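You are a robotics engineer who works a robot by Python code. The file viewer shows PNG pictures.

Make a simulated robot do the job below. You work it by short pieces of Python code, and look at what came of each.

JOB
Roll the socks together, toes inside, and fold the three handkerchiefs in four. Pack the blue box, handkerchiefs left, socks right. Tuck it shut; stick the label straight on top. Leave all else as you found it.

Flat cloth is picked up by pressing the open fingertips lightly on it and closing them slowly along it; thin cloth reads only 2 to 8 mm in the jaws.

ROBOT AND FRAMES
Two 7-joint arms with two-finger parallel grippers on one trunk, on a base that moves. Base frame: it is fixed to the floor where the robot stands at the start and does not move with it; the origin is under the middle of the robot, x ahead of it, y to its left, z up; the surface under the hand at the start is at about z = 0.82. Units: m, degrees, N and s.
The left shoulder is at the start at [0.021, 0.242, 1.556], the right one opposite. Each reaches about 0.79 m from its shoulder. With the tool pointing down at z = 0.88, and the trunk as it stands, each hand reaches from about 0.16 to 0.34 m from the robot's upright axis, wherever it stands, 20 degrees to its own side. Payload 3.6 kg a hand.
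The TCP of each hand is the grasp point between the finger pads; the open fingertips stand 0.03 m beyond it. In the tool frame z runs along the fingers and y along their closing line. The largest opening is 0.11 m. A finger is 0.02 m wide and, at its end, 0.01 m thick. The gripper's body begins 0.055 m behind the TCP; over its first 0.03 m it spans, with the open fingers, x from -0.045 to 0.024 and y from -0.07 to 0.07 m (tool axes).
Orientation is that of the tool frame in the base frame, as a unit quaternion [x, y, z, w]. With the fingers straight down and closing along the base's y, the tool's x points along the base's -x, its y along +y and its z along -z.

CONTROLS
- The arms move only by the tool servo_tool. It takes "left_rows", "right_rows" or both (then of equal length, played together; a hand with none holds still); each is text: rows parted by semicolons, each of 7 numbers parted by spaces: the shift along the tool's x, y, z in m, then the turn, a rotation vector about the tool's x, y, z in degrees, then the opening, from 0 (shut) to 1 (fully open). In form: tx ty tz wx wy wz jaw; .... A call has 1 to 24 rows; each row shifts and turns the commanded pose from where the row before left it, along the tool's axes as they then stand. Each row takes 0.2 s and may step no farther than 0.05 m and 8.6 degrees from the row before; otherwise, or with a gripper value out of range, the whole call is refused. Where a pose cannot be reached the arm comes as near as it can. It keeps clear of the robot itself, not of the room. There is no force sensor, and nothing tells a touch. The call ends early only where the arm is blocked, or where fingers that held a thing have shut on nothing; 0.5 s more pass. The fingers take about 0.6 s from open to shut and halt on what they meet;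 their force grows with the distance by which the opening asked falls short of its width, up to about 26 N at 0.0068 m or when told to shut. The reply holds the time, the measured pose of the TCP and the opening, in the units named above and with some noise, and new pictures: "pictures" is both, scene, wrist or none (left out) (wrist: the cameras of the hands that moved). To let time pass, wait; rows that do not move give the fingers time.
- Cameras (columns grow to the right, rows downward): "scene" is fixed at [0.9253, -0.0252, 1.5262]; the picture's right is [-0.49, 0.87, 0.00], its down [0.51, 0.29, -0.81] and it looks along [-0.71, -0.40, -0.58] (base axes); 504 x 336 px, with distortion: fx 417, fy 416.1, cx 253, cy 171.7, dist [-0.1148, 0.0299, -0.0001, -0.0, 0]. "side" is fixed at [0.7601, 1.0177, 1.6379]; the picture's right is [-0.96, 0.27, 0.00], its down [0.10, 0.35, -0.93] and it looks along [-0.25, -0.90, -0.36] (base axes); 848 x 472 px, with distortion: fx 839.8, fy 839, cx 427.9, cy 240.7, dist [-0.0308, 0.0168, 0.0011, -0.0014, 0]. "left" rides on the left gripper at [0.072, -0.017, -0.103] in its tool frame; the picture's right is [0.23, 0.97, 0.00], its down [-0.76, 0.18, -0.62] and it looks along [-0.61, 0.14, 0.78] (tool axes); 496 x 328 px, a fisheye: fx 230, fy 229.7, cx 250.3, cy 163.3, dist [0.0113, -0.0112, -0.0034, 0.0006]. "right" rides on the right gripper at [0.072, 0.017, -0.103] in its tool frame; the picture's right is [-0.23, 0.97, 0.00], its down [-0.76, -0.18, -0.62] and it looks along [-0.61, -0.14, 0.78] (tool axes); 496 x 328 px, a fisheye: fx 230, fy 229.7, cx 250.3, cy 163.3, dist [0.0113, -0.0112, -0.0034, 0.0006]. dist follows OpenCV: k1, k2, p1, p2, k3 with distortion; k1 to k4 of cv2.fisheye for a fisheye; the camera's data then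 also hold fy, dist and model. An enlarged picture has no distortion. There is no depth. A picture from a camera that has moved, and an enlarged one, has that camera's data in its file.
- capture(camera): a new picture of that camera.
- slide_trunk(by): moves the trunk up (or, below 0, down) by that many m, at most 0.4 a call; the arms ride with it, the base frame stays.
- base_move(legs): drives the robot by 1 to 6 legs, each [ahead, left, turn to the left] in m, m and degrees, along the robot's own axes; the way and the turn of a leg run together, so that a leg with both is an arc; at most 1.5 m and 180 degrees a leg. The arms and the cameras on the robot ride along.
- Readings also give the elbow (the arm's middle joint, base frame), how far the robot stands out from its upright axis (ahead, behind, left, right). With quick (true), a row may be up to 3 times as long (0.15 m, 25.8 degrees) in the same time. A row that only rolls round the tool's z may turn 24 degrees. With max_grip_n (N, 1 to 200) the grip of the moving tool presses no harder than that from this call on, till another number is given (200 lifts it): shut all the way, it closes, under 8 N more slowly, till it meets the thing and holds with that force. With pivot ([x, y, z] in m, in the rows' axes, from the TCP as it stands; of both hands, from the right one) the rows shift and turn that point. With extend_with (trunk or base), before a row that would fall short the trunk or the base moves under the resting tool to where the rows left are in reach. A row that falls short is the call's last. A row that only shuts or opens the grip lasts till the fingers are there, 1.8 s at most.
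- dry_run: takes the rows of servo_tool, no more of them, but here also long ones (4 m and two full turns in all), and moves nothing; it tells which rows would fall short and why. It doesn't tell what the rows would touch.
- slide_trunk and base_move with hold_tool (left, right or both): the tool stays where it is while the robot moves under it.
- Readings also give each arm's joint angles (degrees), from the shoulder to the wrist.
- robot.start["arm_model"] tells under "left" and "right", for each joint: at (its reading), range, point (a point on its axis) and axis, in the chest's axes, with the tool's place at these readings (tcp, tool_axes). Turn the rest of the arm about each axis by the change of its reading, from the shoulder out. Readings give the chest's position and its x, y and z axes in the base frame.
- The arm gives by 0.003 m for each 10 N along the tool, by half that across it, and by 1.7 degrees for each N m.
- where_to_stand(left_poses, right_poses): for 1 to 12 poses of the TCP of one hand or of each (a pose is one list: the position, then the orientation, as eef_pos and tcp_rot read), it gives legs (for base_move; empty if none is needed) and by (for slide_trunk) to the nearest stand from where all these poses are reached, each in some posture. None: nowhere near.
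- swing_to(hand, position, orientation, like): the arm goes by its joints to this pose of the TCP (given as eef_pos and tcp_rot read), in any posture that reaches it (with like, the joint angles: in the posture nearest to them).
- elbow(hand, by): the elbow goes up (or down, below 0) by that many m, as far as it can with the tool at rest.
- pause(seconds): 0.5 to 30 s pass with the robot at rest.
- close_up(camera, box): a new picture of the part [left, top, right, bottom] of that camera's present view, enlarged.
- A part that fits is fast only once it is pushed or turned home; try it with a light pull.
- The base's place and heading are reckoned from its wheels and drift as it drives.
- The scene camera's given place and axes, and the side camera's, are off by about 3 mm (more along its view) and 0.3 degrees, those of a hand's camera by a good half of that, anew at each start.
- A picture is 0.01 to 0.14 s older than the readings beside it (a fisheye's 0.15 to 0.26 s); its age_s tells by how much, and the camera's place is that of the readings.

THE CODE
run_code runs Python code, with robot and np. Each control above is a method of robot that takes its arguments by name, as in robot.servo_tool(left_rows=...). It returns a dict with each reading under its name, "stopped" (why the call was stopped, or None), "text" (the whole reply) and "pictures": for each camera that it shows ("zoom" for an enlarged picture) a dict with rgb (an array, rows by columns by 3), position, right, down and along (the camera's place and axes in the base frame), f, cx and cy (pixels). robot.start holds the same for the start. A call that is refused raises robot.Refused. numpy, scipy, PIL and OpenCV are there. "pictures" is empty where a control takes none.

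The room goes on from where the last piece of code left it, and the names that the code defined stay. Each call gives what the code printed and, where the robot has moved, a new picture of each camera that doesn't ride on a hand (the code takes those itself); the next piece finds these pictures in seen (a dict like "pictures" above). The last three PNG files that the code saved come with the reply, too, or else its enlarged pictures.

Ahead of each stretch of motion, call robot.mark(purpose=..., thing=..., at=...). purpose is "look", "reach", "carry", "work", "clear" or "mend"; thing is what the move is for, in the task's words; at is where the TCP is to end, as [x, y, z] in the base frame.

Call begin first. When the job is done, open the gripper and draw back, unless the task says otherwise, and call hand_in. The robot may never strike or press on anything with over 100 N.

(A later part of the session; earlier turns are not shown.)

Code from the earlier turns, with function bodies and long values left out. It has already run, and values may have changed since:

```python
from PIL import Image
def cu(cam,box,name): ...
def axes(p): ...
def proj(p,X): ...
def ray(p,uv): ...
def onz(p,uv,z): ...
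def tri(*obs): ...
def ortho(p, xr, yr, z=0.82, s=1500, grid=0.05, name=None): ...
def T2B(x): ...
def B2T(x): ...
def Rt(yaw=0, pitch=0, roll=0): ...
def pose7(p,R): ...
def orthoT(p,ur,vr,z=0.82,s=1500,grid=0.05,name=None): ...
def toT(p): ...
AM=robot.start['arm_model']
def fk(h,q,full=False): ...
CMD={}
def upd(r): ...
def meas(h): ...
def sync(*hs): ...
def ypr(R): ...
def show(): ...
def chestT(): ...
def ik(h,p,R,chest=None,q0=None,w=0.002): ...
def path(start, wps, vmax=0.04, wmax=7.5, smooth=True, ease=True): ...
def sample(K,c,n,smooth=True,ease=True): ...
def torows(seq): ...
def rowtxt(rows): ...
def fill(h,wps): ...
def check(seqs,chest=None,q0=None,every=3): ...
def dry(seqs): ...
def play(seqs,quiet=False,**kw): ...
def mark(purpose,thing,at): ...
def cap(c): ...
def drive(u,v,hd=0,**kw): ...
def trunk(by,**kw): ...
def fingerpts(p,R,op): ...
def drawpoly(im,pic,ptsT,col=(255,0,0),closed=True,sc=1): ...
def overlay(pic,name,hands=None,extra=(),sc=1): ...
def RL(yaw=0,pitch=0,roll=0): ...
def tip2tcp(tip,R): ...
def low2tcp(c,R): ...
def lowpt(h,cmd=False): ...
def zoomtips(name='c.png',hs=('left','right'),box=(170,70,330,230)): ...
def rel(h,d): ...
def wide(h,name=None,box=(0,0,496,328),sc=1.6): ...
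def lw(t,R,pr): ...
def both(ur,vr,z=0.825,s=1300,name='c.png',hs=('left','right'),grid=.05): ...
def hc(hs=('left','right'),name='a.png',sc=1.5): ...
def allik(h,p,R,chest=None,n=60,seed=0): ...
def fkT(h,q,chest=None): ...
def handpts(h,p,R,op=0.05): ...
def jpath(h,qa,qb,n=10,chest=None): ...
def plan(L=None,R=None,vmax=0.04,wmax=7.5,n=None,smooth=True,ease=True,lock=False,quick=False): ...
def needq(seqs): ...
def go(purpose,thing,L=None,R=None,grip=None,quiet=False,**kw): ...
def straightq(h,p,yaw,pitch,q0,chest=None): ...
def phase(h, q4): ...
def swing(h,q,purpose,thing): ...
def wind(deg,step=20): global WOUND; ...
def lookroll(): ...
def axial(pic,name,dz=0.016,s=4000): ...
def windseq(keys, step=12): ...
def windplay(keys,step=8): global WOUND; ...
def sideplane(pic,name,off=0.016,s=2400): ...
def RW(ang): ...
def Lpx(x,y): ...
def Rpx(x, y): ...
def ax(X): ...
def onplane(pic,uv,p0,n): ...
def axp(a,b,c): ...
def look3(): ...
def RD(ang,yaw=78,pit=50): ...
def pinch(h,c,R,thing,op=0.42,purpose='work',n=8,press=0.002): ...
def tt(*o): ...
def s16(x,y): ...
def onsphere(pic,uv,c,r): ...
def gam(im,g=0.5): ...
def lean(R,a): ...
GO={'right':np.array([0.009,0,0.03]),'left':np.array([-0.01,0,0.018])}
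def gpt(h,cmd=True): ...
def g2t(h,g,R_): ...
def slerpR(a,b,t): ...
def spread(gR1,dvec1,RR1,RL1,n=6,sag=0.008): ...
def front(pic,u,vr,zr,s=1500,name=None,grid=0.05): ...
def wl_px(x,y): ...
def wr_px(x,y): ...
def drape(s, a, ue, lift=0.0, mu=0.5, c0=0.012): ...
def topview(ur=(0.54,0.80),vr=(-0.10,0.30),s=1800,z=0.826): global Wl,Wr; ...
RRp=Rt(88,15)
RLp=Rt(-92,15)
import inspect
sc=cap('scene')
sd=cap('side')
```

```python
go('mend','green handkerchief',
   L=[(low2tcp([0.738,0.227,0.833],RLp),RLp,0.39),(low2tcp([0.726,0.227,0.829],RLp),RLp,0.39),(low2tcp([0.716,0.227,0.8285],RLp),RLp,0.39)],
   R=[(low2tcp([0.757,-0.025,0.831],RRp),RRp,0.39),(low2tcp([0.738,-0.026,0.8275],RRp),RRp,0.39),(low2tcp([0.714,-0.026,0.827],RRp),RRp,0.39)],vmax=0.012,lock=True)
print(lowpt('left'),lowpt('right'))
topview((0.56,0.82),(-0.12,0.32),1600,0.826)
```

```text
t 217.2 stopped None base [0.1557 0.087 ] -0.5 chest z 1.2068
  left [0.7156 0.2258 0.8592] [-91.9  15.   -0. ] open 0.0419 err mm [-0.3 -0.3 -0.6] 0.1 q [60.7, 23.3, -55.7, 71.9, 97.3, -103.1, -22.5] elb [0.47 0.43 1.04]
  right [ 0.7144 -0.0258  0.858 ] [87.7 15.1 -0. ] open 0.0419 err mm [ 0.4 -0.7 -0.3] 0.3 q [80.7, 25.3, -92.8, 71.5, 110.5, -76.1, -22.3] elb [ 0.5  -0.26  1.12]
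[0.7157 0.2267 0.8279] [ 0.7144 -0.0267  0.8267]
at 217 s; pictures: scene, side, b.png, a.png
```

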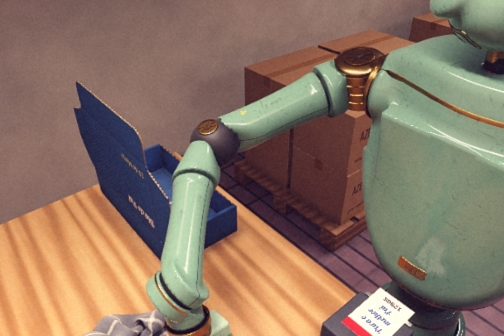

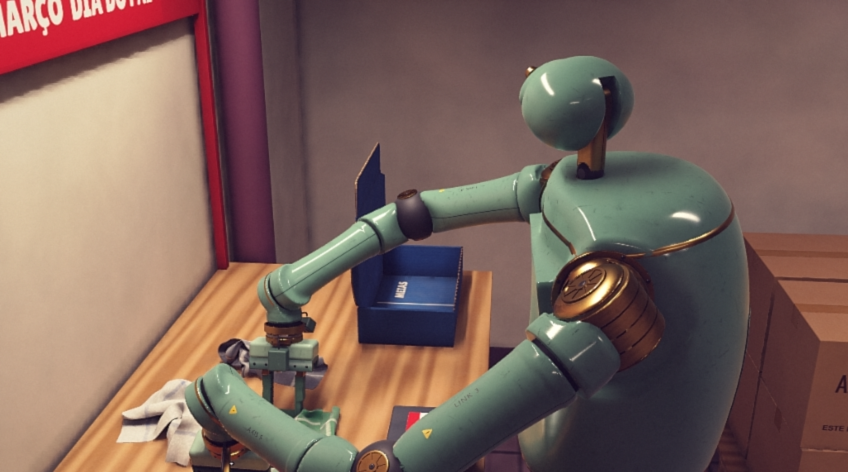

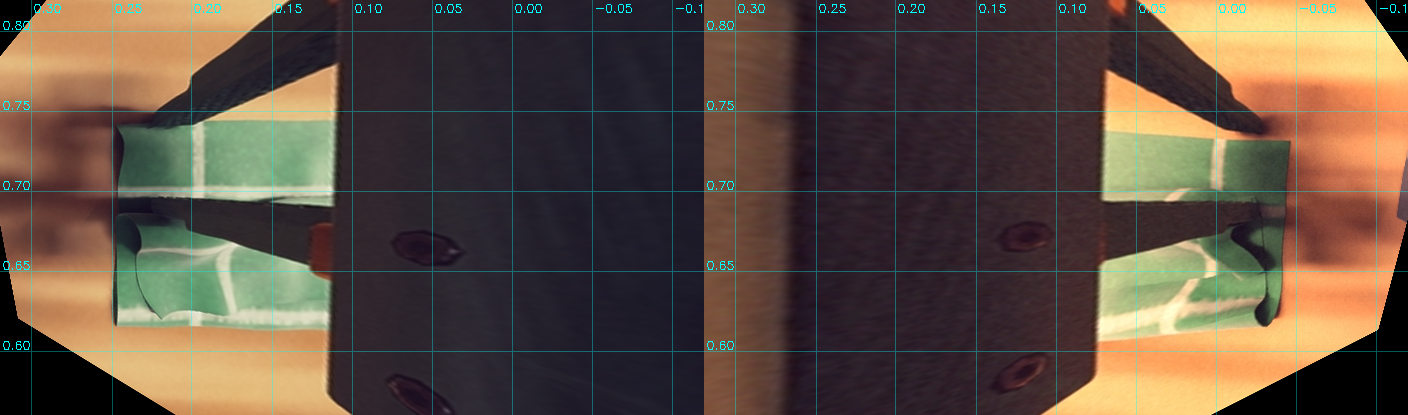

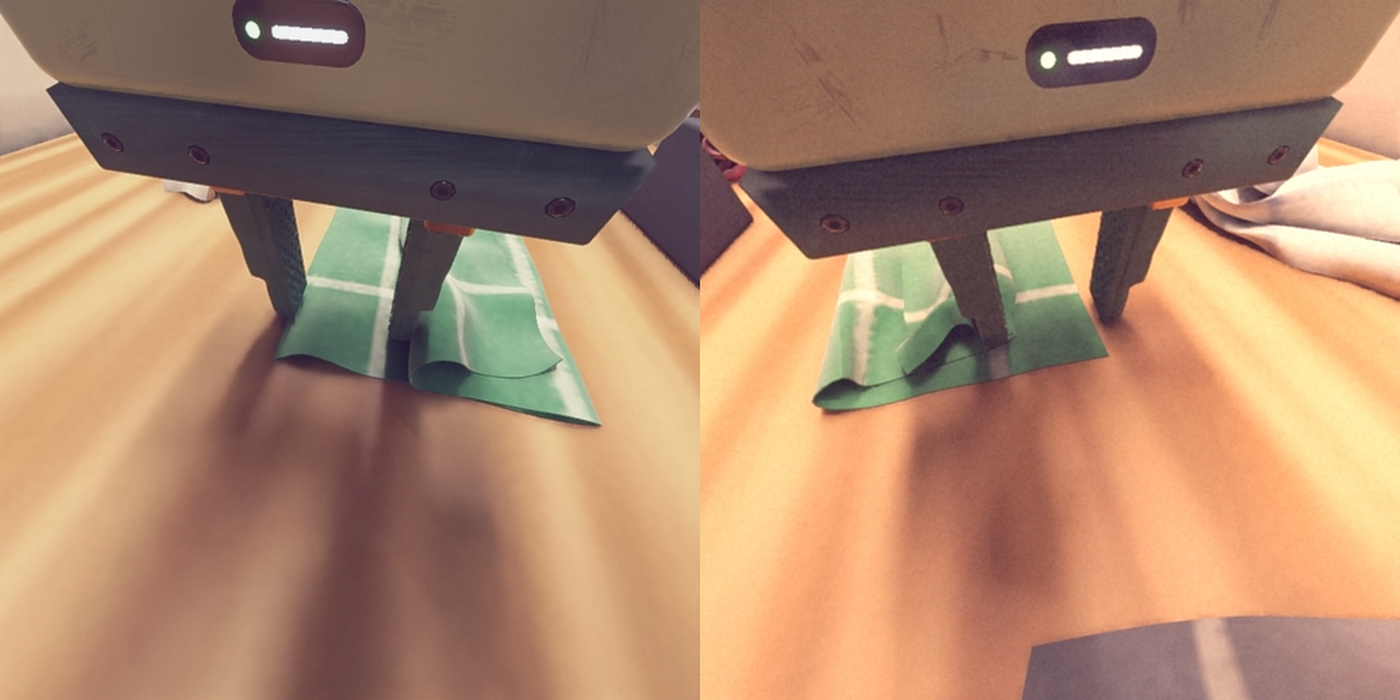

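```python
a=wide('left',box=(200,80,310,190));b=wide('right',box=(190,80,300,190))
Image.fromarray(np.hstack([gam(a['rgb'][::-1,::-1],.7),gam(b['rgb'][::-1,::-1],.7)])).resize((1400,700),Image.LANCZOS).save('a.png')
Image.fromarray(np.hstack([orthoT(a,(0.66,0.76),(0.18,0.28),z=0.825,s=6000,grid=0.01),orthoT(b,(0.66,0.76),(-0.07,0.03),z=0.825,s=6000,grid=0.01)])).save('b.png')
```

```text
at 217 s; pictures: a.png, b.png
```

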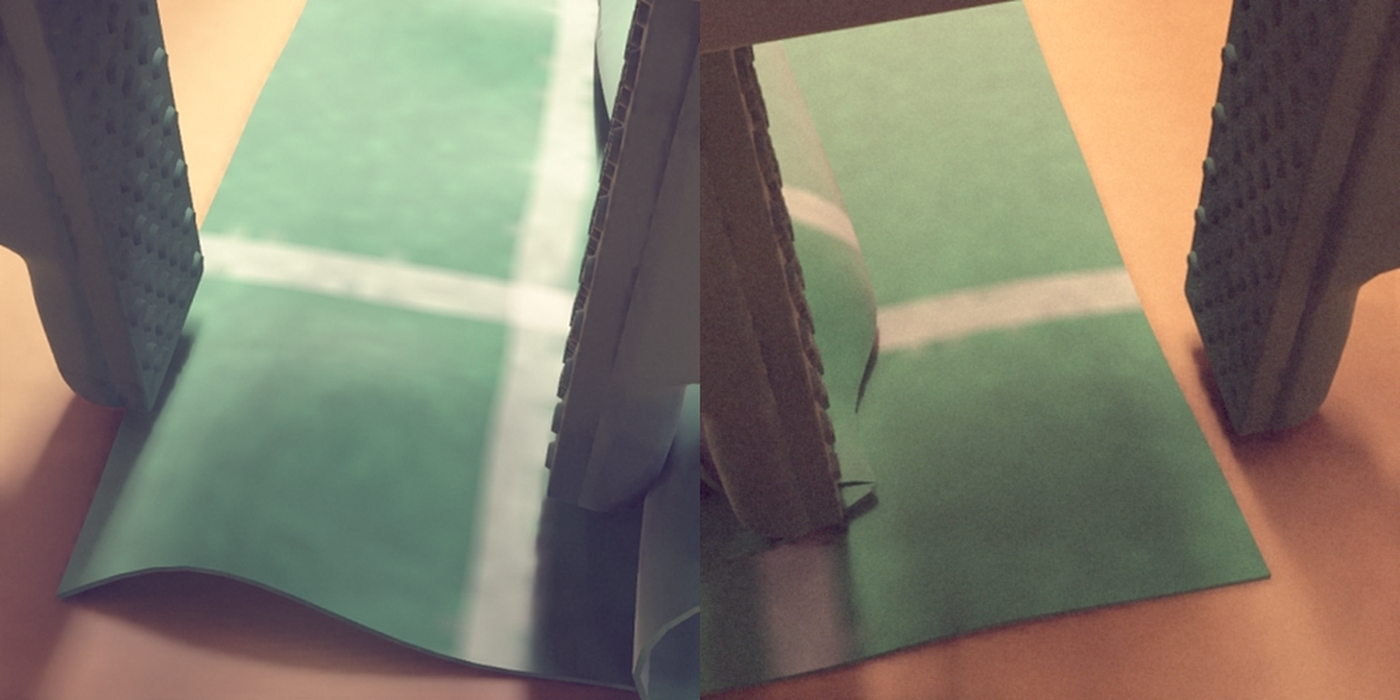

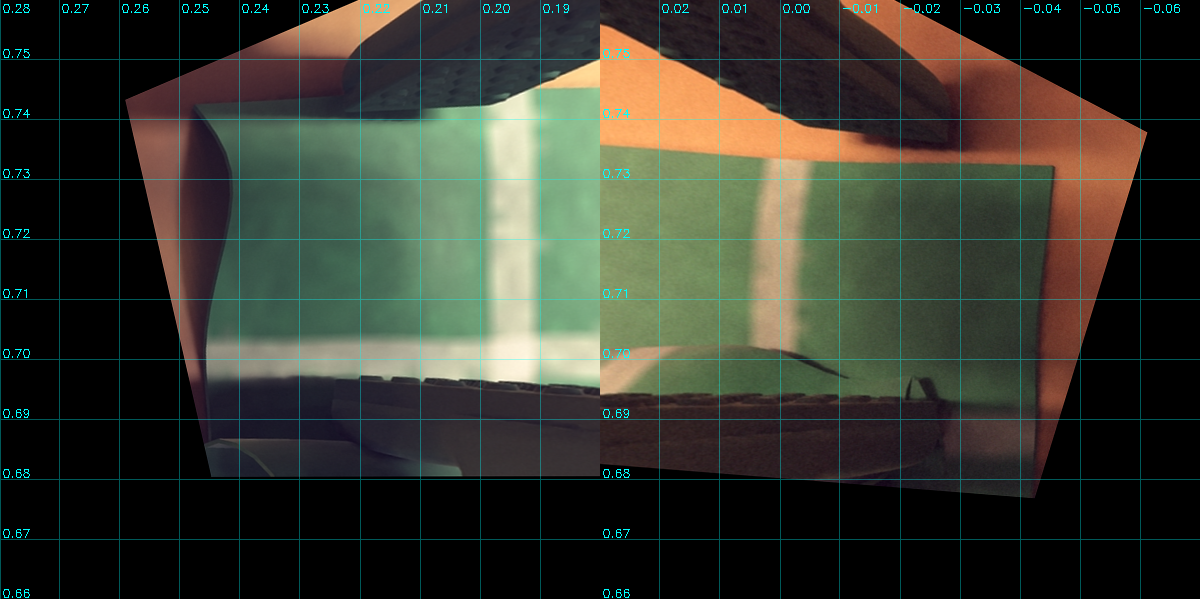

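```python
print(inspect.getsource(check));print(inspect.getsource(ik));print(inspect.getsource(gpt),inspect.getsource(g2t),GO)
for Rn in (RL(8,12),Rt(8,12)):
    Rm=slerpR(RRp,Rn,0.5)
    sq=plan(R=[(rel('right',[0.003,0,0.012]),RRp),(low2tcp([0.715,-0.02,0.842],Rm),Rm),(low2tcp([0.712,-0.018,0.836],Rn),Rn,0.40),(low2tcp([0.712,-0.018,0.825],Rn),Rn,0.40)],vmax=0.02)
    print(len(sq['right']));check(sq)
```

```text
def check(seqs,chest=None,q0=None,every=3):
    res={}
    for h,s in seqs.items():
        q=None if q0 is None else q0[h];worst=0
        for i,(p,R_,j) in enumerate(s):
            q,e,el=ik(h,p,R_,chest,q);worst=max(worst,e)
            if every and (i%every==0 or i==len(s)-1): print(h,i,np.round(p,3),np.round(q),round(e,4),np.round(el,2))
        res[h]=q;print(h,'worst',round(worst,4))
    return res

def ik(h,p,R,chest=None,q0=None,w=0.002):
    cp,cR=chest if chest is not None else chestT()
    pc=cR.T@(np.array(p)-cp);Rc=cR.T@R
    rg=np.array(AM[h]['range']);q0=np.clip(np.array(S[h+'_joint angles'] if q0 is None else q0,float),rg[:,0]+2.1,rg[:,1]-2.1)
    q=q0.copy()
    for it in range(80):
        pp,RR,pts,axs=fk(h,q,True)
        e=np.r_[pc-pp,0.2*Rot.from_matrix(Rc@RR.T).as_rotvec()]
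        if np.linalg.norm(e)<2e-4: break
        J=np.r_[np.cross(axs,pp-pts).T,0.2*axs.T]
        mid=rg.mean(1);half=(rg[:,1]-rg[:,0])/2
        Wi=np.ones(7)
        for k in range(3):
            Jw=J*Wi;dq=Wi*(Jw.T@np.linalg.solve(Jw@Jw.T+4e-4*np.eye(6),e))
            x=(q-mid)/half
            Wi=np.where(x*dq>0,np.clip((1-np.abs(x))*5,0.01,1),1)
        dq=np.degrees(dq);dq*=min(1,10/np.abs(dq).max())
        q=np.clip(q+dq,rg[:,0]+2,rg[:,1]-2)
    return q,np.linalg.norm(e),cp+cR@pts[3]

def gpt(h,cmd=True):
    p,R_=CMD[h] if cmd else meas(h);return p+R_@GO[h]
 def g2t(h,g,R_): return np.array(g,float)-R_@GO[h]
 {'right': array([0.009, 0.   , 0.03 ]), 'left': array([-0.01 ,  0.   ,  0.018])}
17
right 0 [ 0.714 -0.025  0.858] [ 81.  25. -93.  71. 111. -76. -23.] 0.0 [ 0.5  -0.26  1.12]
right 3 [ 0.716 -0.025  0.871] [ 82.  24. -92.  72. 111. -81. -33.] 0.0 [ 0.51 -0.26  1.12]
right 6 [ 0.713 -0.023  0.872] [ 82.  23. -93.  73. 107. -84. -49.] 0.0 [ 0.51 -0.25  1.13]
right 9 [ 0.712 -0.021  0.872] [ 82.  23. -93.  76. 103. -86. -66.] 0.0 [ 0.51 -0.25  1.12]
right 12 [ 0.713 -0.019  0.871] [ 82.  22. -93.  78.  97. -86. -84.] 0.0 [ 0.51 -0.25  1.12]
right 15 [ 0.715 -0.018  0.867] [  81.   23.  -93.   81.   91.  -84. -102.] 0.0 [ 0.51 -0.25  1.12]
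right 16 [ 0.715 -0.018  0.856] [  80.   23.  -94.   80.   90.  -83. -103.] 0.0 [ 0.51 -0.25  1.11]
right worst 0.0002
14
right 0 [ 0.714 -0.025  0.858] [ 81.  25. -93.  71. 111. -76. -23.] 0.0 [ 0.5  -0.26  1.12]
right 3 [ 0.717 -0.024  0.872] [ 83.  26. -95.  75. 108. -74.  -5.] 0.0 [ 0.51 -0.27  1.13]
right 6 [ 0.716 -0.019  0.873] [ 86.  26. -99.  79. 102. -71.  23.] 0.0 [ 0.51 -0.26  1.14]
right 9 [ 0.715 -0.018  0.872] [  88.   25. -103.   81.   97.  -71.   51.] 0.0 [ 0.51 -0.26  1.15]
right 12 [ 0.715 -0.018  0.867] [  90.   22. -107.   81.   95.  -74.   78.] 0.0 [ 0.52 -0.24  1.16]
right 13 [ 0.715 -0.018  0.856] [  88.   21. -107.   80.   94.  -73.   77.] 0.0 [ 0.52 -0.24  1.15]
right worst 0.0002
at 217 s; pictures: none, as the robot has not moved
```

```python
print(AM['right']['range'])
Rn=RL(6,10);Rm=slerpR(RRp,Rn,0.45)
go('mend','green handkerchief',
   R=[(rel('right',[0.003,0,0.012]),RRp),(low2tcp([0.716,-0.02,0.843],Rm),Rm),(low2tcp([0.7115,-0.0175,0.836],Rn),Rn,0.40),(low2tcp([0.7115,-0.0175,0.825],Rn),Rn,0.40)],
   L=[(low2tcp([0.7125,0.228,0.8285],RLp),RLp,0.39),(low2tcp([0.7125,0.228,0.826],RLp),RLp,0.39)],vmax=0.02,wmax=12,quick=True)
print(lowpt('left'),lowpt('right'))
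a=wide('left',box=(200,80,310,190));b=wide('right',box=(170,60,320,210))
Image.fromarray(np.hstack([gam(a['rgb'][::-1,::-1],.7),gam(b['rgb'][::-1,::-1],.7)])).resize((1400,700),Image.LANCZOS).save('a.png')
Image.fromarray(np.hstack([orthoT(a,(0.66,0.76),(0.18,0.28),z=0.825,s=6000,grid=0.01),orthoT(b,(0.66,0.76),(-0.07,0.03),z=0.825,s=6000,grid=0.01)])).save('b.png')
```

```text
[[-66.0, 170.0], [-23.0, 147.0], [-147.0, 147.0], [2.0, 144.0], [-164.0, 164.0], [-164.0, 164.0], [-172.0, 172.0]]
t 219.9 stopped None base [0.1557 0.087 ] -0.5 chest z 1.2066
  left [0.7116 0.2271 0.8568] [-92.   15.    0.1] open 0.0419 err mm [-0.9 -0.  -0.5] 0.0 q [60.0, 24.0, -55.7, 73.2, 97.2, -103.0, -22.2] elb [0.47 0.43 1.04]
  right [ 0.716  -0.0178  0.8558] [  5.1  10.1 179.2] open 0.0419 err mm [ 0.8 -0.7 -0.3] 0.2 q [79.8, 21.7, -92.5, 77.7, 91.8, -85.1, -101.4] elb [ 0.51 -0.24  1.11]
[0.7116 0.228  0.8255] [ 0.7124 -0.0182  0.8247]
at 220 s; pictures: scene, side, a.png, b.png
```

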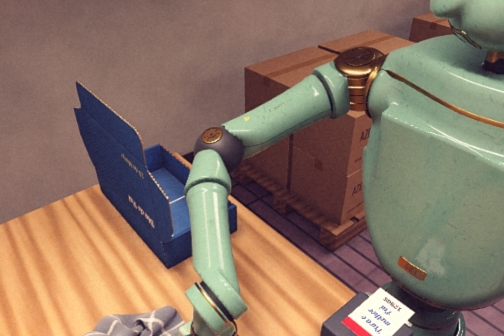

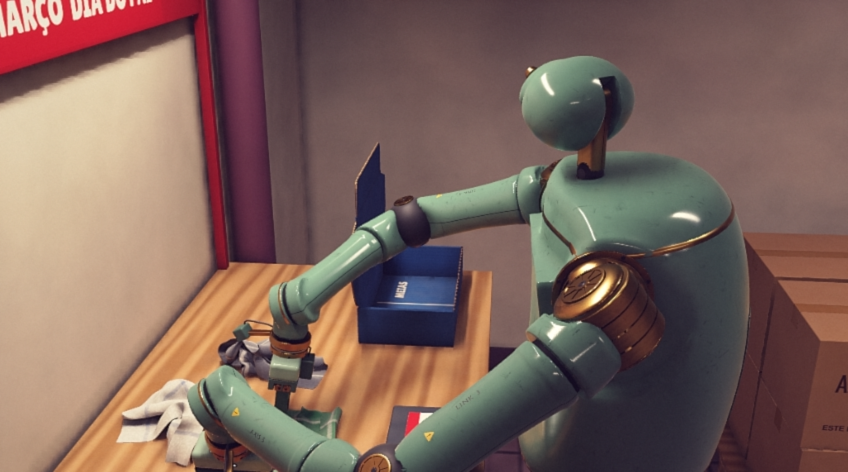

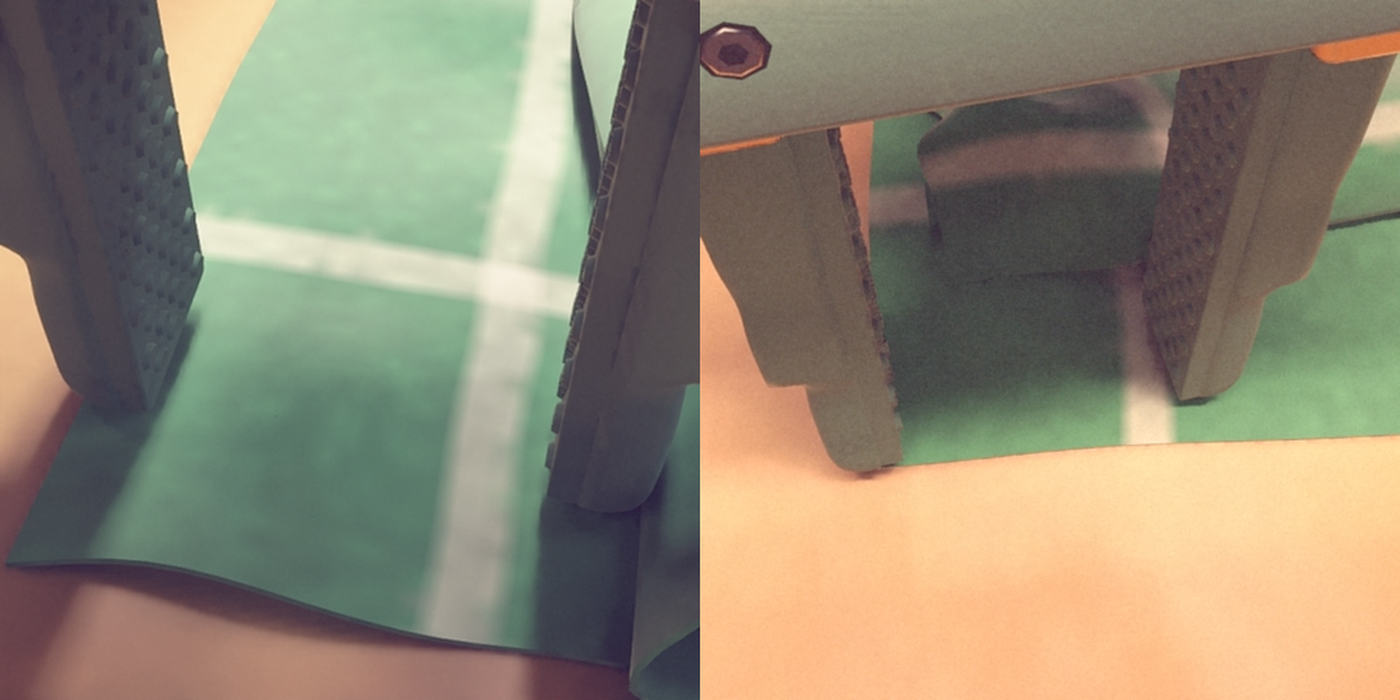

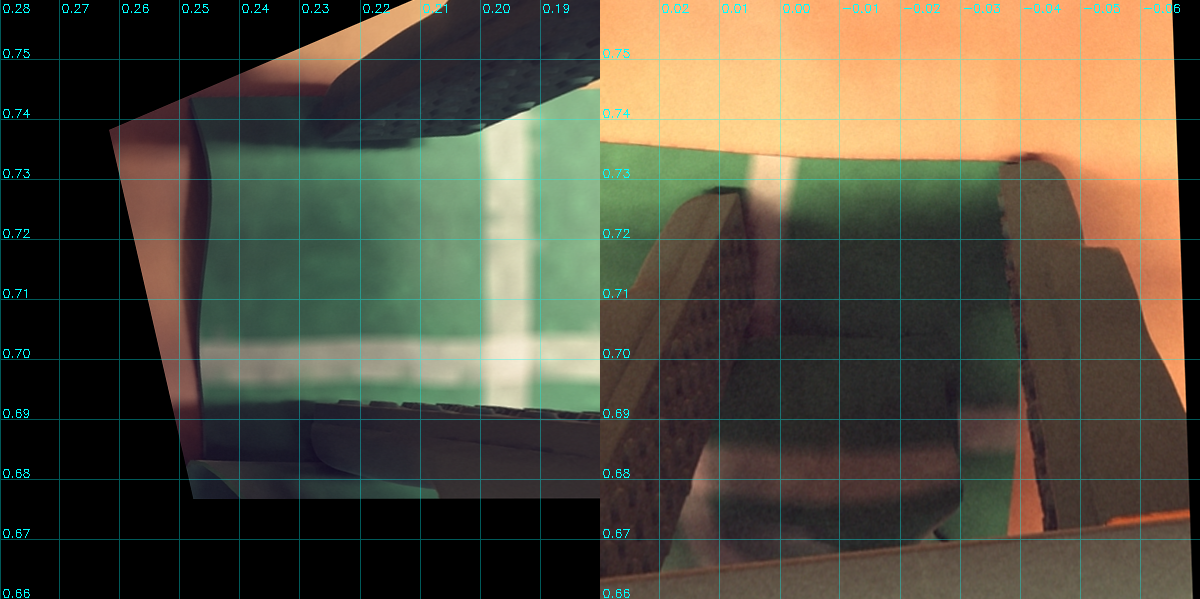

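```python
go('mend','green handkerchief',R=[(rel('right',[0,0.004,-0.0003]),None),(rel('right',[0,0.004,-0.003]),None)],L=[(rel('left',[0.001,0,-0.0035]),None)],n=2,ease=False)
dzl=meas('left')[0][2]-CMD['left'][0][2];dzr=meas('right')[0][2]-CMD['right'][0][2];print(dzl,dzr,lowpt('left'),lowpt('right'))
```

```text
t 220.5 stopped None base [0.1557 0.087 ] -0.5 chest z 1.2067
  left [0.7126 0.2269 0.8558] [-91.9  15.   -0. ] open 0.0419 err mm [-0.9 -0.2  2. ] 0.1 q [60.1, 23.6, -55.7, 72.3, 97.0, -102.7, -22.7] elb [0.47 0.43 1.04]
  right [ 0.7154 -0.0135  0.8557] [  5.8  10.2 179.9] open 0.0418 err mm [ 0.2 -0.4  2.6] 0.2 q [79.6, 21.0, -92.5, 77.1, 91.7, -85.1, -101.3] elb [ 0.51 -0.24  1.11]
0.001992853805405148 0.002592933810631415 [0.7126 0.2278 0.8245] [ 0.7118 -0.0139  0.8246]
at 221 s; pictures: scene, side
```

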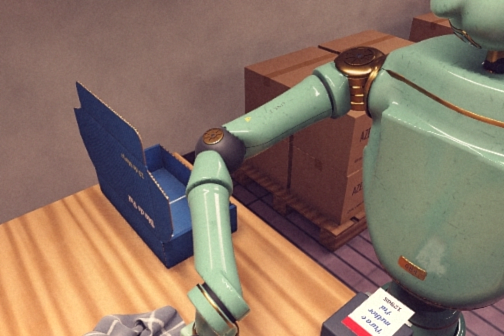

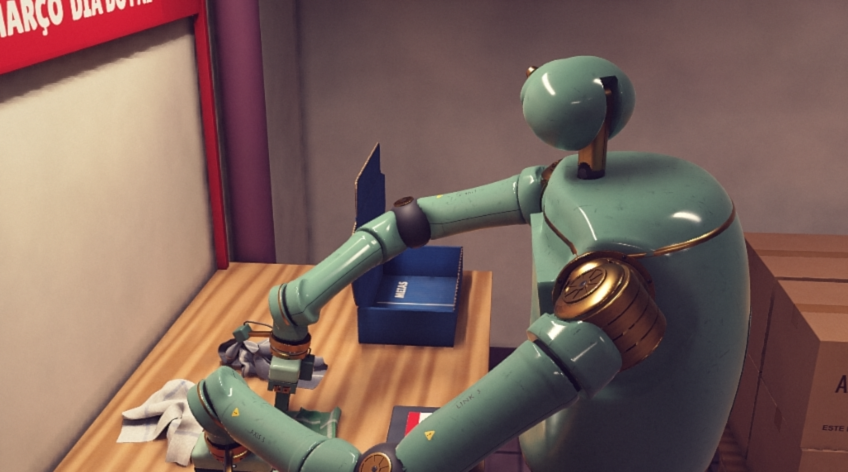

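```python
ts=[0.25,0.5,0.75,1.0]
go('mend','green handkerchief',R=[(rel('right',[-0.001*t,0.016*t,0]),None,0.40*(1-t)) for t in ts],L=[(None,None,0.39*(1-t)) for t in ts],n=8,ease=False)
a=wide('left',box=(170,50,340,220));b=wide('right',box=(170,60,320,210))
Image.fromarray(np.hstack([gam(a['rgb'][::-1,::-1],.7),gam(b['rgb'][::-1,::-1],.7)])).resize((1400,700),Image.LANCZOS).save('a.png')
Image.fromarray(np.hstack([orthoT(a,(0.66,0.76),(0.18,0.28),z=0.825,s=6000,grid=0.01),orthoT(b,(0.66,0.76),(-0.05,0.05),z=0.825,s=6000,grid=0.01)])).save('b.png');print(lowpt('left'),lowpt('right'))
```

```text
t 222.8 stopped None base [0.1557 0.087 ] -0.5 chest z 1.2065
  left [0.7131 0.2269 0.8556] [-91.4  14.9   0.8] open 0.0021 err mm [-0.4 -0.2  1.8] 0.3 q [60.1, 23.6, -55.7, 72.3, 96.8, -102.6, -22.9] elb [0.47 0.43 1.04]
  right [0.7146 0.0021 0.8558] [  4.7  10.4 178.8] open 0.0045 err mm [ 0.4 -0.8  2.7] 0.5 q [79.7, 18.7, -92.7, 76.1, 91.4, -85.6, -99.9] elb [ 0.51 -0.23  1.11]
[0.7133 0.2278 0.8243] [0.7112 0.0017 0.8247]
at 223 s; pictures: scene, side, a.png, b.png
```

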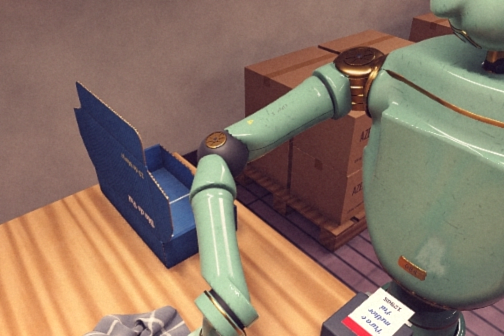

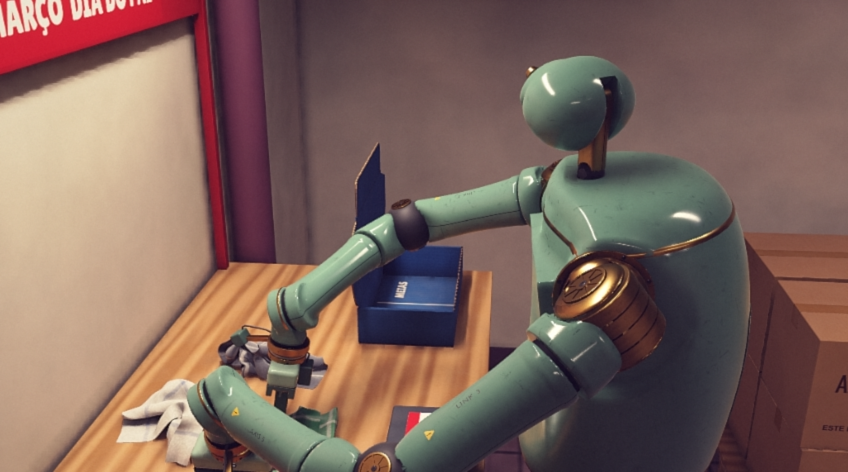

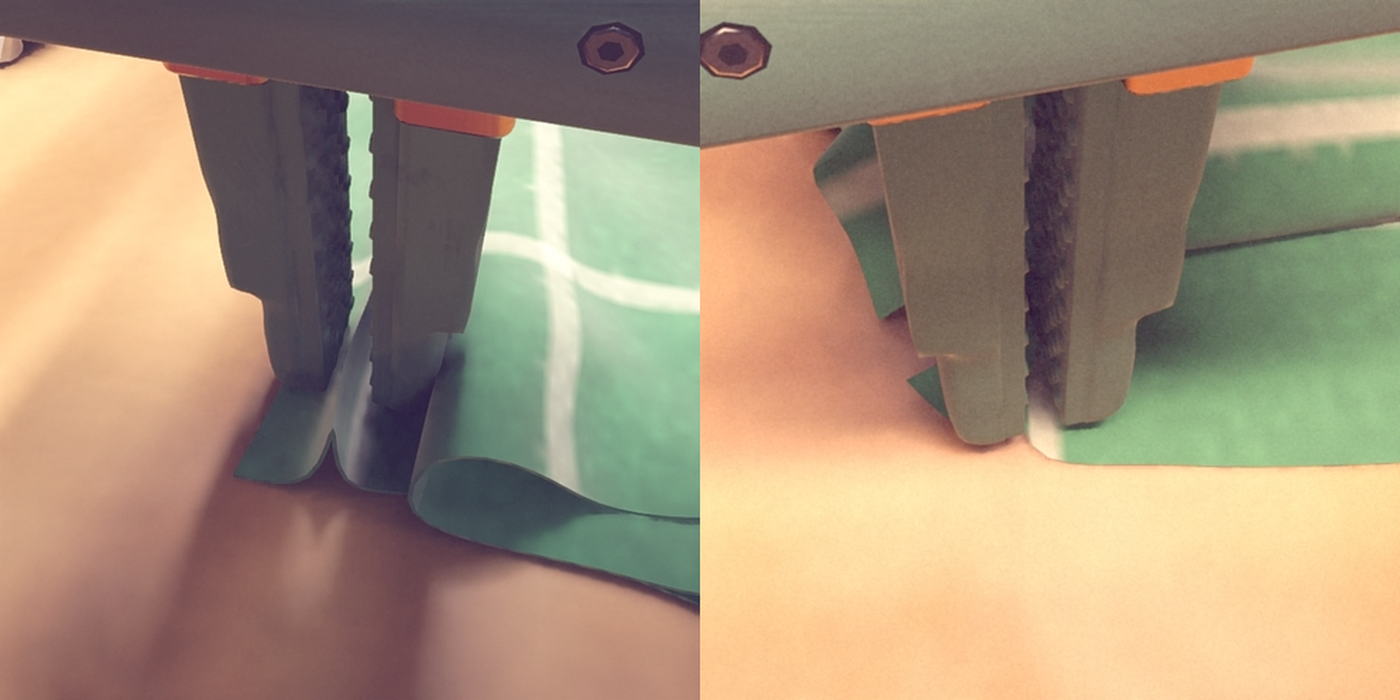

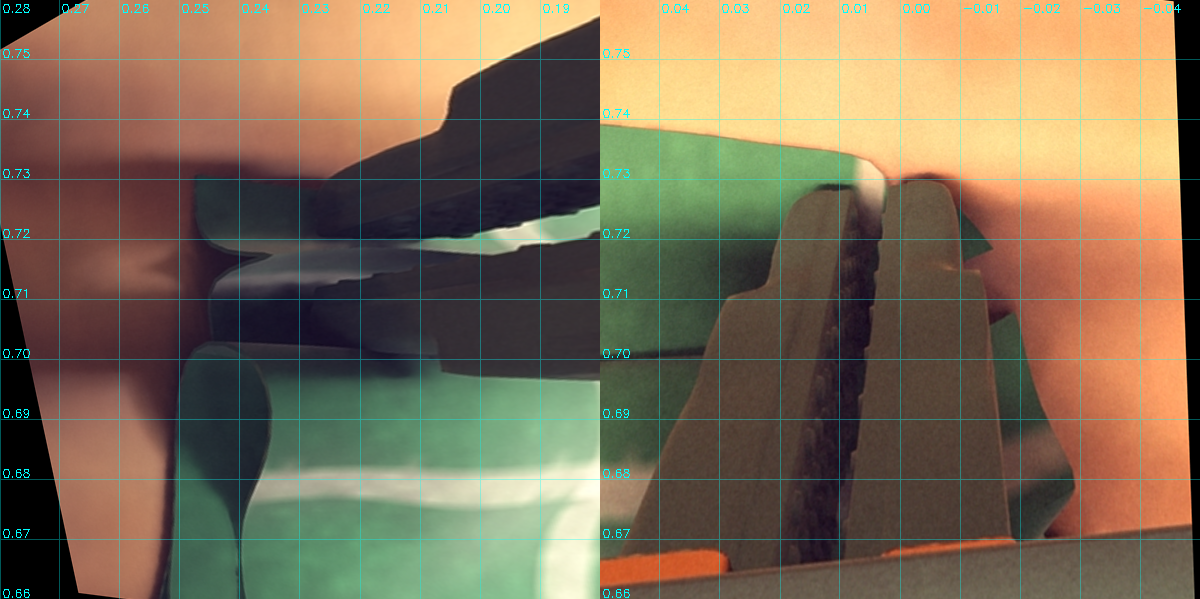

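```python
GO['left']=np.array([0.009,0,0.03]);GO['right']=np.array([-0.009,0,0.03])
print(gpt('left'),gpt('right'))
RL0=CMD['left'][1].copy();RR0=CMD['right'][1].copy()
RLh=lean(RLp,45);RRh=RL(12,52)
Lw=[];Rw=[]
for t,(u,zl,zr) in zip([0.08,0.4,0.75,1.0],[(0.713,0.85,0.852),(0.715,0.93,0.945),(0.735,1.02,1.045),(0.76,1.08,1.11)]):
    Ra=slerpR(RL0,RLh,t);Rb=slerpR(RR0,RRh,t)
    Lw.append((g2t('left',[u,0.228,zl],Ra),Ra));Rw.append((g2t('right',[u,0.004,zr],Rb),Rb))
sq=plan(L=Lw,R=Rw,vmax=0.028,lock=True);print(len(sq['left']));check(sq,every=4)
```

```text
[0.7135 0.228  0.8225] [0.7105 0.0025 0.822 ]
13
left 0 [0.713 0.227 0.854] [  60.   23.  -56.   72.   97. -102.  -23.] 0.0001 [0.47 0.43 1.04]
left 4 [0.706 0.227 0.933] [  61.   31.  -54.   93.   92. -103.  -13.] 0.0 [0.46 0.47 1.05]
left 8 [0.713 0.227 1.023] [  65.   35.  -51.  107.   85. -103.   -8.] 0.0 [0.46 0.49 1.08]
left 12 [0.738 0.227 1.102] [  69.   35.  -48.  111.   76. -100.  -10.] 0.0 [0.47 0.49 1.1 ]
left worst 0.0001
right 0 [0.714 0.003 0.853] [  79.   18.  -93.   75.   92.  -85. -100.] 0.0001 [ 0.51 -0.22  1.11]
right 4 [0.711 0.003 0.944] [ 87.  26. -92.  95.  86. -88. -89.] 0.0 [ 0.51 -0.26  1.15]
right 8 [0.717 0.002 1.048] [ 95.  31. -88. 107.  80. -91. -84.] 0.0 [ 0.5  -0.29  1.19]
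right 12 [0.742 0.    1.136] [ 99.  33. -83. 109.  73. -88. -86.] 0.0 [ 0.5  -0.3   1.22]
right worst 0.0002
at 223 s; pictures: none, as the robot has not moved
```

```python
go('mend','green handkerchief',L=Lw,R=Rw,vmax=0.024,lock=True)
a=wide('left');b=wide('right')
Image.fromarray(np.hstack([gam(a['rgb'][::-1,::-1],.75),gam(b['rgb'][::-1,::-1],.75)])).resize((1600,800),Image.LANCZOS).save('a.png')
cu('side',[100,220,400,472],'b.png');cu('scene',[60,140,330,336],'c.png')
```

```text
t 225.9 stopped None base [0.1557 0.087 ] -0.5 chest z 1.2061
  left [0.7371 0.227  1.1019] [-20.8  46.4  77.5] open 0.0021 err mm [-0.7 -0.1 -0.2] 0.1 q [69.6, 35.0, -48.2, 111.3, 76.7, -100.9, -9.4] elb [0.47 0.49 1.1 ]
  right [ 0.742  -0.0007  1.135 ] [  12.1   52.4 -179.9] open 0.0015 err mm [-0.3 -0.9 -0.6] 0.4 q [99.5, 33.7, -83.6, 109.8, 72.3, -88.1, -85.9] elb [ 0.5  -0.3   1.22]
at 229 s; pictures: scene, side, a.png, b.png, c.png
```

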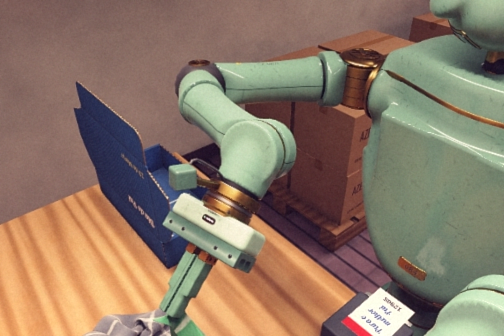

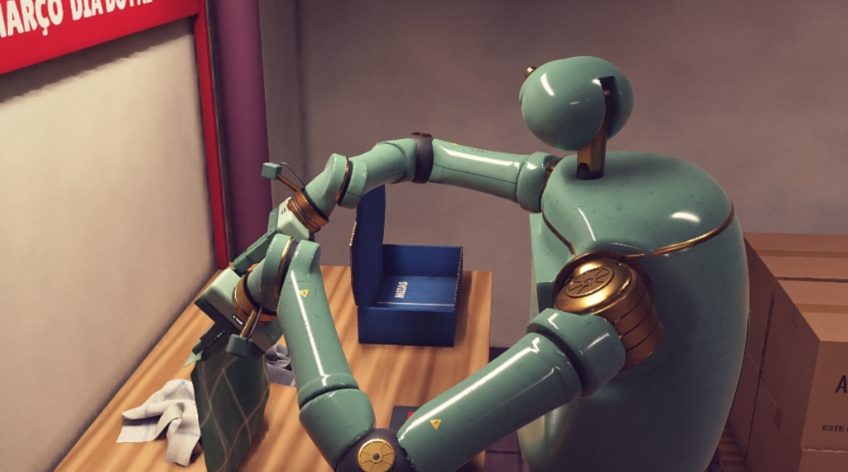

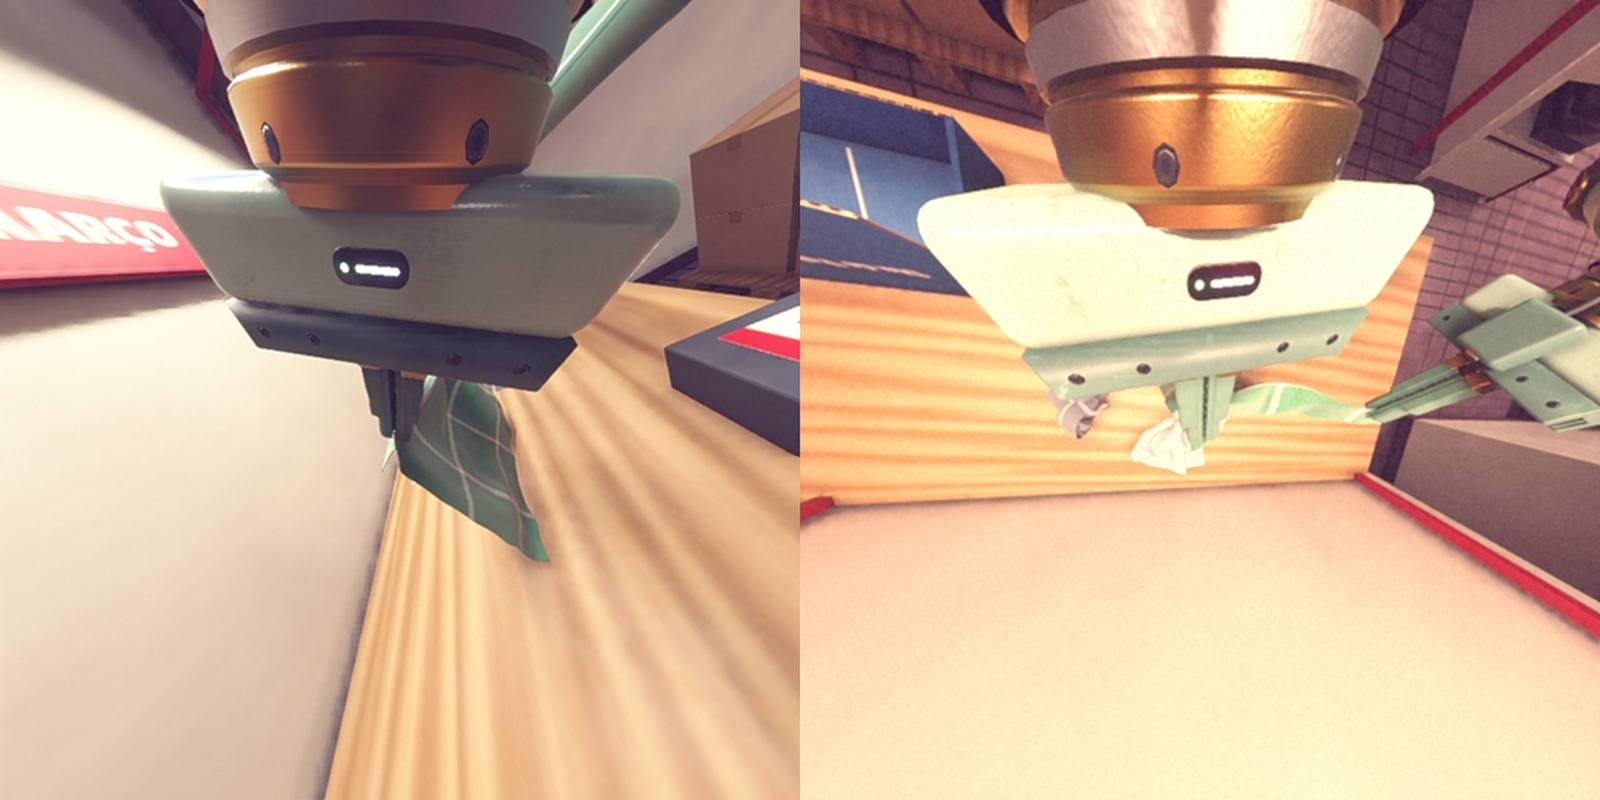

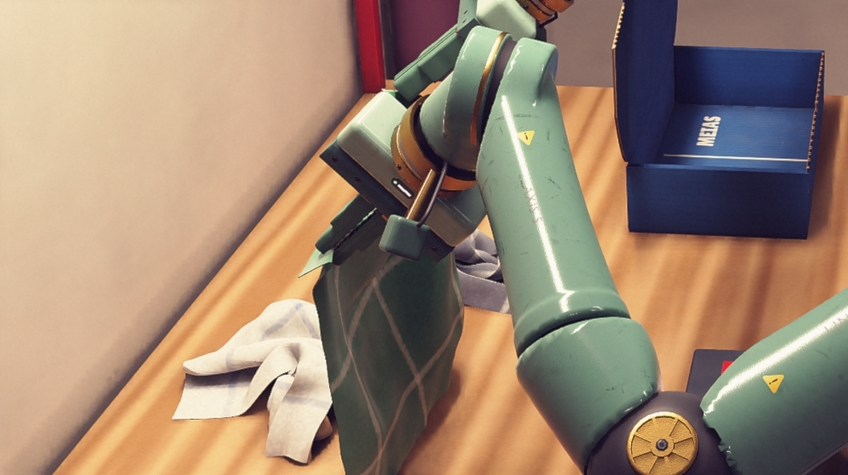

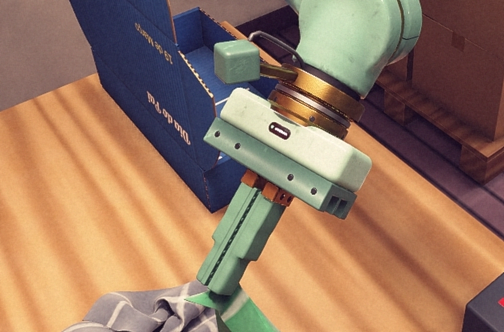

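```python
a=wide('left',box=(130,30,310,210));b=wide('right',box=(120,70,320,230));s_=cu('side',[160,320,312,472],'b.png')
Image.fromarray(np.hstack([np.array(Image.fromarray(gam(a['rgb'],.7)).resize((800,800),Image.LANCZOS)),np.array(Image.fromarray(b['rgb']).resize((800,800),Image.LANCZOS))])).save('a.png')
print(a['rgb'].shape,b['rgb'].shape,s_['rgb'].shape)
```

```text
(496, 496, 3) (496, 496, 3) (475, 848, 3)
at 229 s; pictures: b.png, a.png
```

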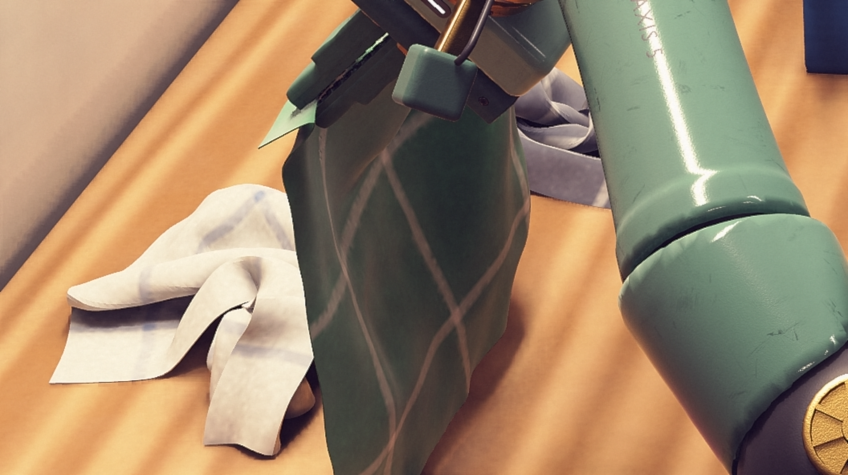

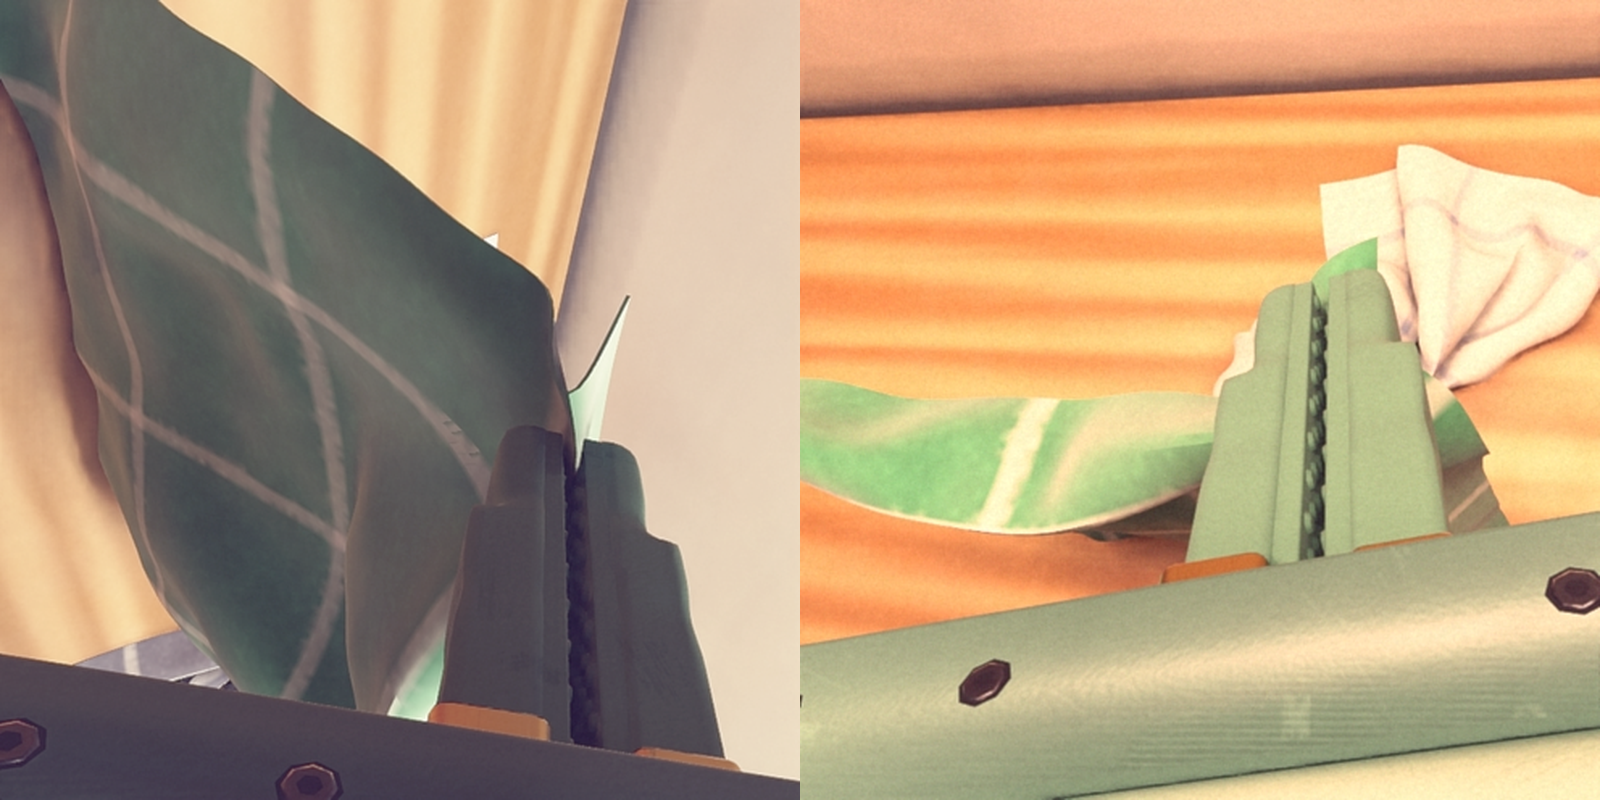

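```python
a=wide('left',box=(60,0,260,200))
Image.fromarray(gam(a['rgb'],.7)).resize((992,992),Image.LANCZOS).save('a.png')
```

```text
at 229 s; pictures: a.png
```

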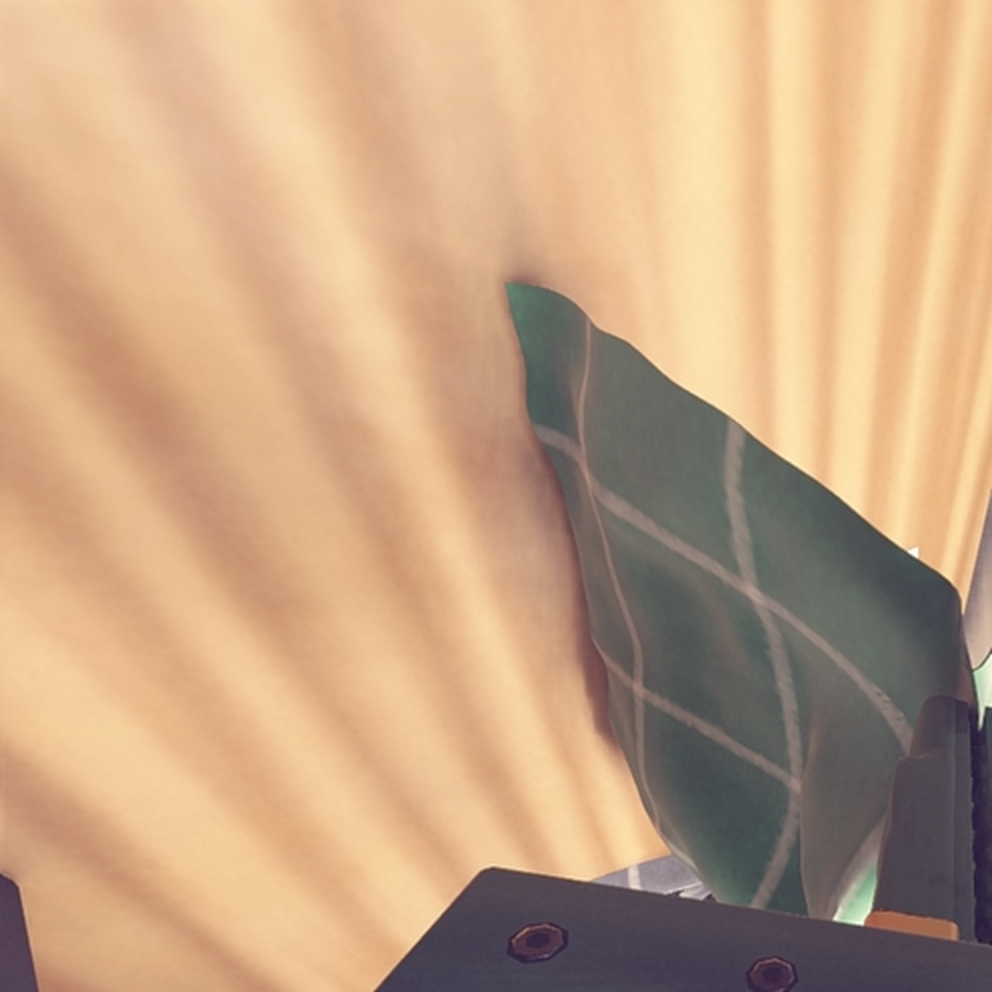

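```python
for px,vv in (((506,282),0.245),((533,427),0.20),((604,655),0.105),((655,820),0.01)):
    print(onplane(a,np.array(px)/2,[0,vv,0],np.array([0,1.,0])), B2T(onz(a,np.array(px)/2,0.825)))
sL,sR=0.238,0.268;ue=0.755
Lw=[];Rw=[]
RLm=lean(RLp,40);RRm=RL(10,46)
for t,aa in zip([0.1,0.3,0.55,0.8,1.0],[0.0,0.02,0.045,0.07,0.092]):
    dl=drape(sL,aa,ue,0.004);dr=drape(sR,aa,ue,0.004)
    if aa==0: dl[0]-=0.012;dr[0]-=0.012
    Ra=slerpR(RLh,RLm,t);Rb=slerpR(RRh,RRm,t)
    Lw.append((g2t('left',[dl[0],0.228,dl[1]],Ra),Ra));Rw.append((g2t('right',[dr[0],0.004,dr[1]],Rb),Rb));print(dl,dr)
sq=plan(L=Lw,R=Rw,vmax=0.02,lock=True);print(len(sq['left']));qq=check(sq,every=4)
```

```text
[0.7431 0.245  0.8884] [0.7604 0.2258 0.825 ]
[0.7421 0.2    0.8737] [0.7546 0.1781 0.825 ]
[0.7407 0.105  0.8799] [0.7548 0.0603 0.825 ]
[0.7344 0.01   0.905 ] [ 0.7549 -0.0928  0.825 ]
[0.743 1.068] [0.743 1.098]
[0.6692 1.0231] [0.6664 1.053 ]
[0.6264 0.9876] [0.6215 1.0172]
[0.5917 0.9535] [0.5842 0.9825]
[0.5671 0.9251] [0.5569 0.9533]
15
left 0 [0.738 0.227 1.102] [  70.   35.  -48.  111.   77. -101.  -10.] 0.0 [0.47 0.49 1.1 ]
left 4 [0.681 0.227 1.066] [  63.   40.  -50.  124.   74. -103.   -1.] 0.0 [0.45 0.51 1.08]
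left 8 [0.619 0.227 1.023] [  54.   45.  -53.  136.   68. -104.    7.] 0.0 [0.41 0.53 1.05]
left 12 [0.565 0.227 0.97 ] [  44.   47.  -57.  142.   57. -102.   10.] 0.0079 [0.38 0.54 1.03]
left 14 [0.547 0.227 0.949] [  39.   48.  -58.  142.   52. -100.    9.] 0.0157 [0.36 0.55 1.02]
left worst 0.0157
right 0 [0.742 0.    1.136] [100.  33. -84. 109.  73. -88. -86.] 0.0 [ 0.5  -0.3   1.22]
right 4 [0.684 0.    1.1  ] [ 98.  36. -87. 123.  71. -96. -73.] 0.0 [ 0.49 -0.31  1.21]
right 8 [0.619 0.001 1.056] [  94.   37.  -92.  135.   69. -105.  -58.] 0.0 [ 0.49 -0.32  1.19]
right 12 [0.562 0.001 1.002] [  88.   34.  -99.  142.   66. -116.  -44.] 0.0023 [ 0.49 -0.3   1.15]
right 14 [0.542 0.001 0.981] [  84.   33. -102.  142.   64. -120.  -39.] 0.0108 [ 0.49 -0.3   1.13]
right worst 0.0108
at 229 s; pictures: none, as the robot has not moved
```

```python
print(tt((a,np.array([604,655])/2),(s_,np.array([468,392]))))
print(tt((a,np.array([638,685])/2),(s_,np.array([456,314]))))
print(tt((a,np.array([795,785])/2),(s_,np.array([384,153]))))
```

```text
(array([0.761 , 0.0344, 0.794 ]), [0.0019, 0.0019])
(array([0.7529, 0.0699, 0.8675]), [0.003, 0.003])
(array([0.7812, 0.0745, 0.9682]), [0.0038, 0.0038])
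at 229 s; pictures: none, as the robot has not moved
```

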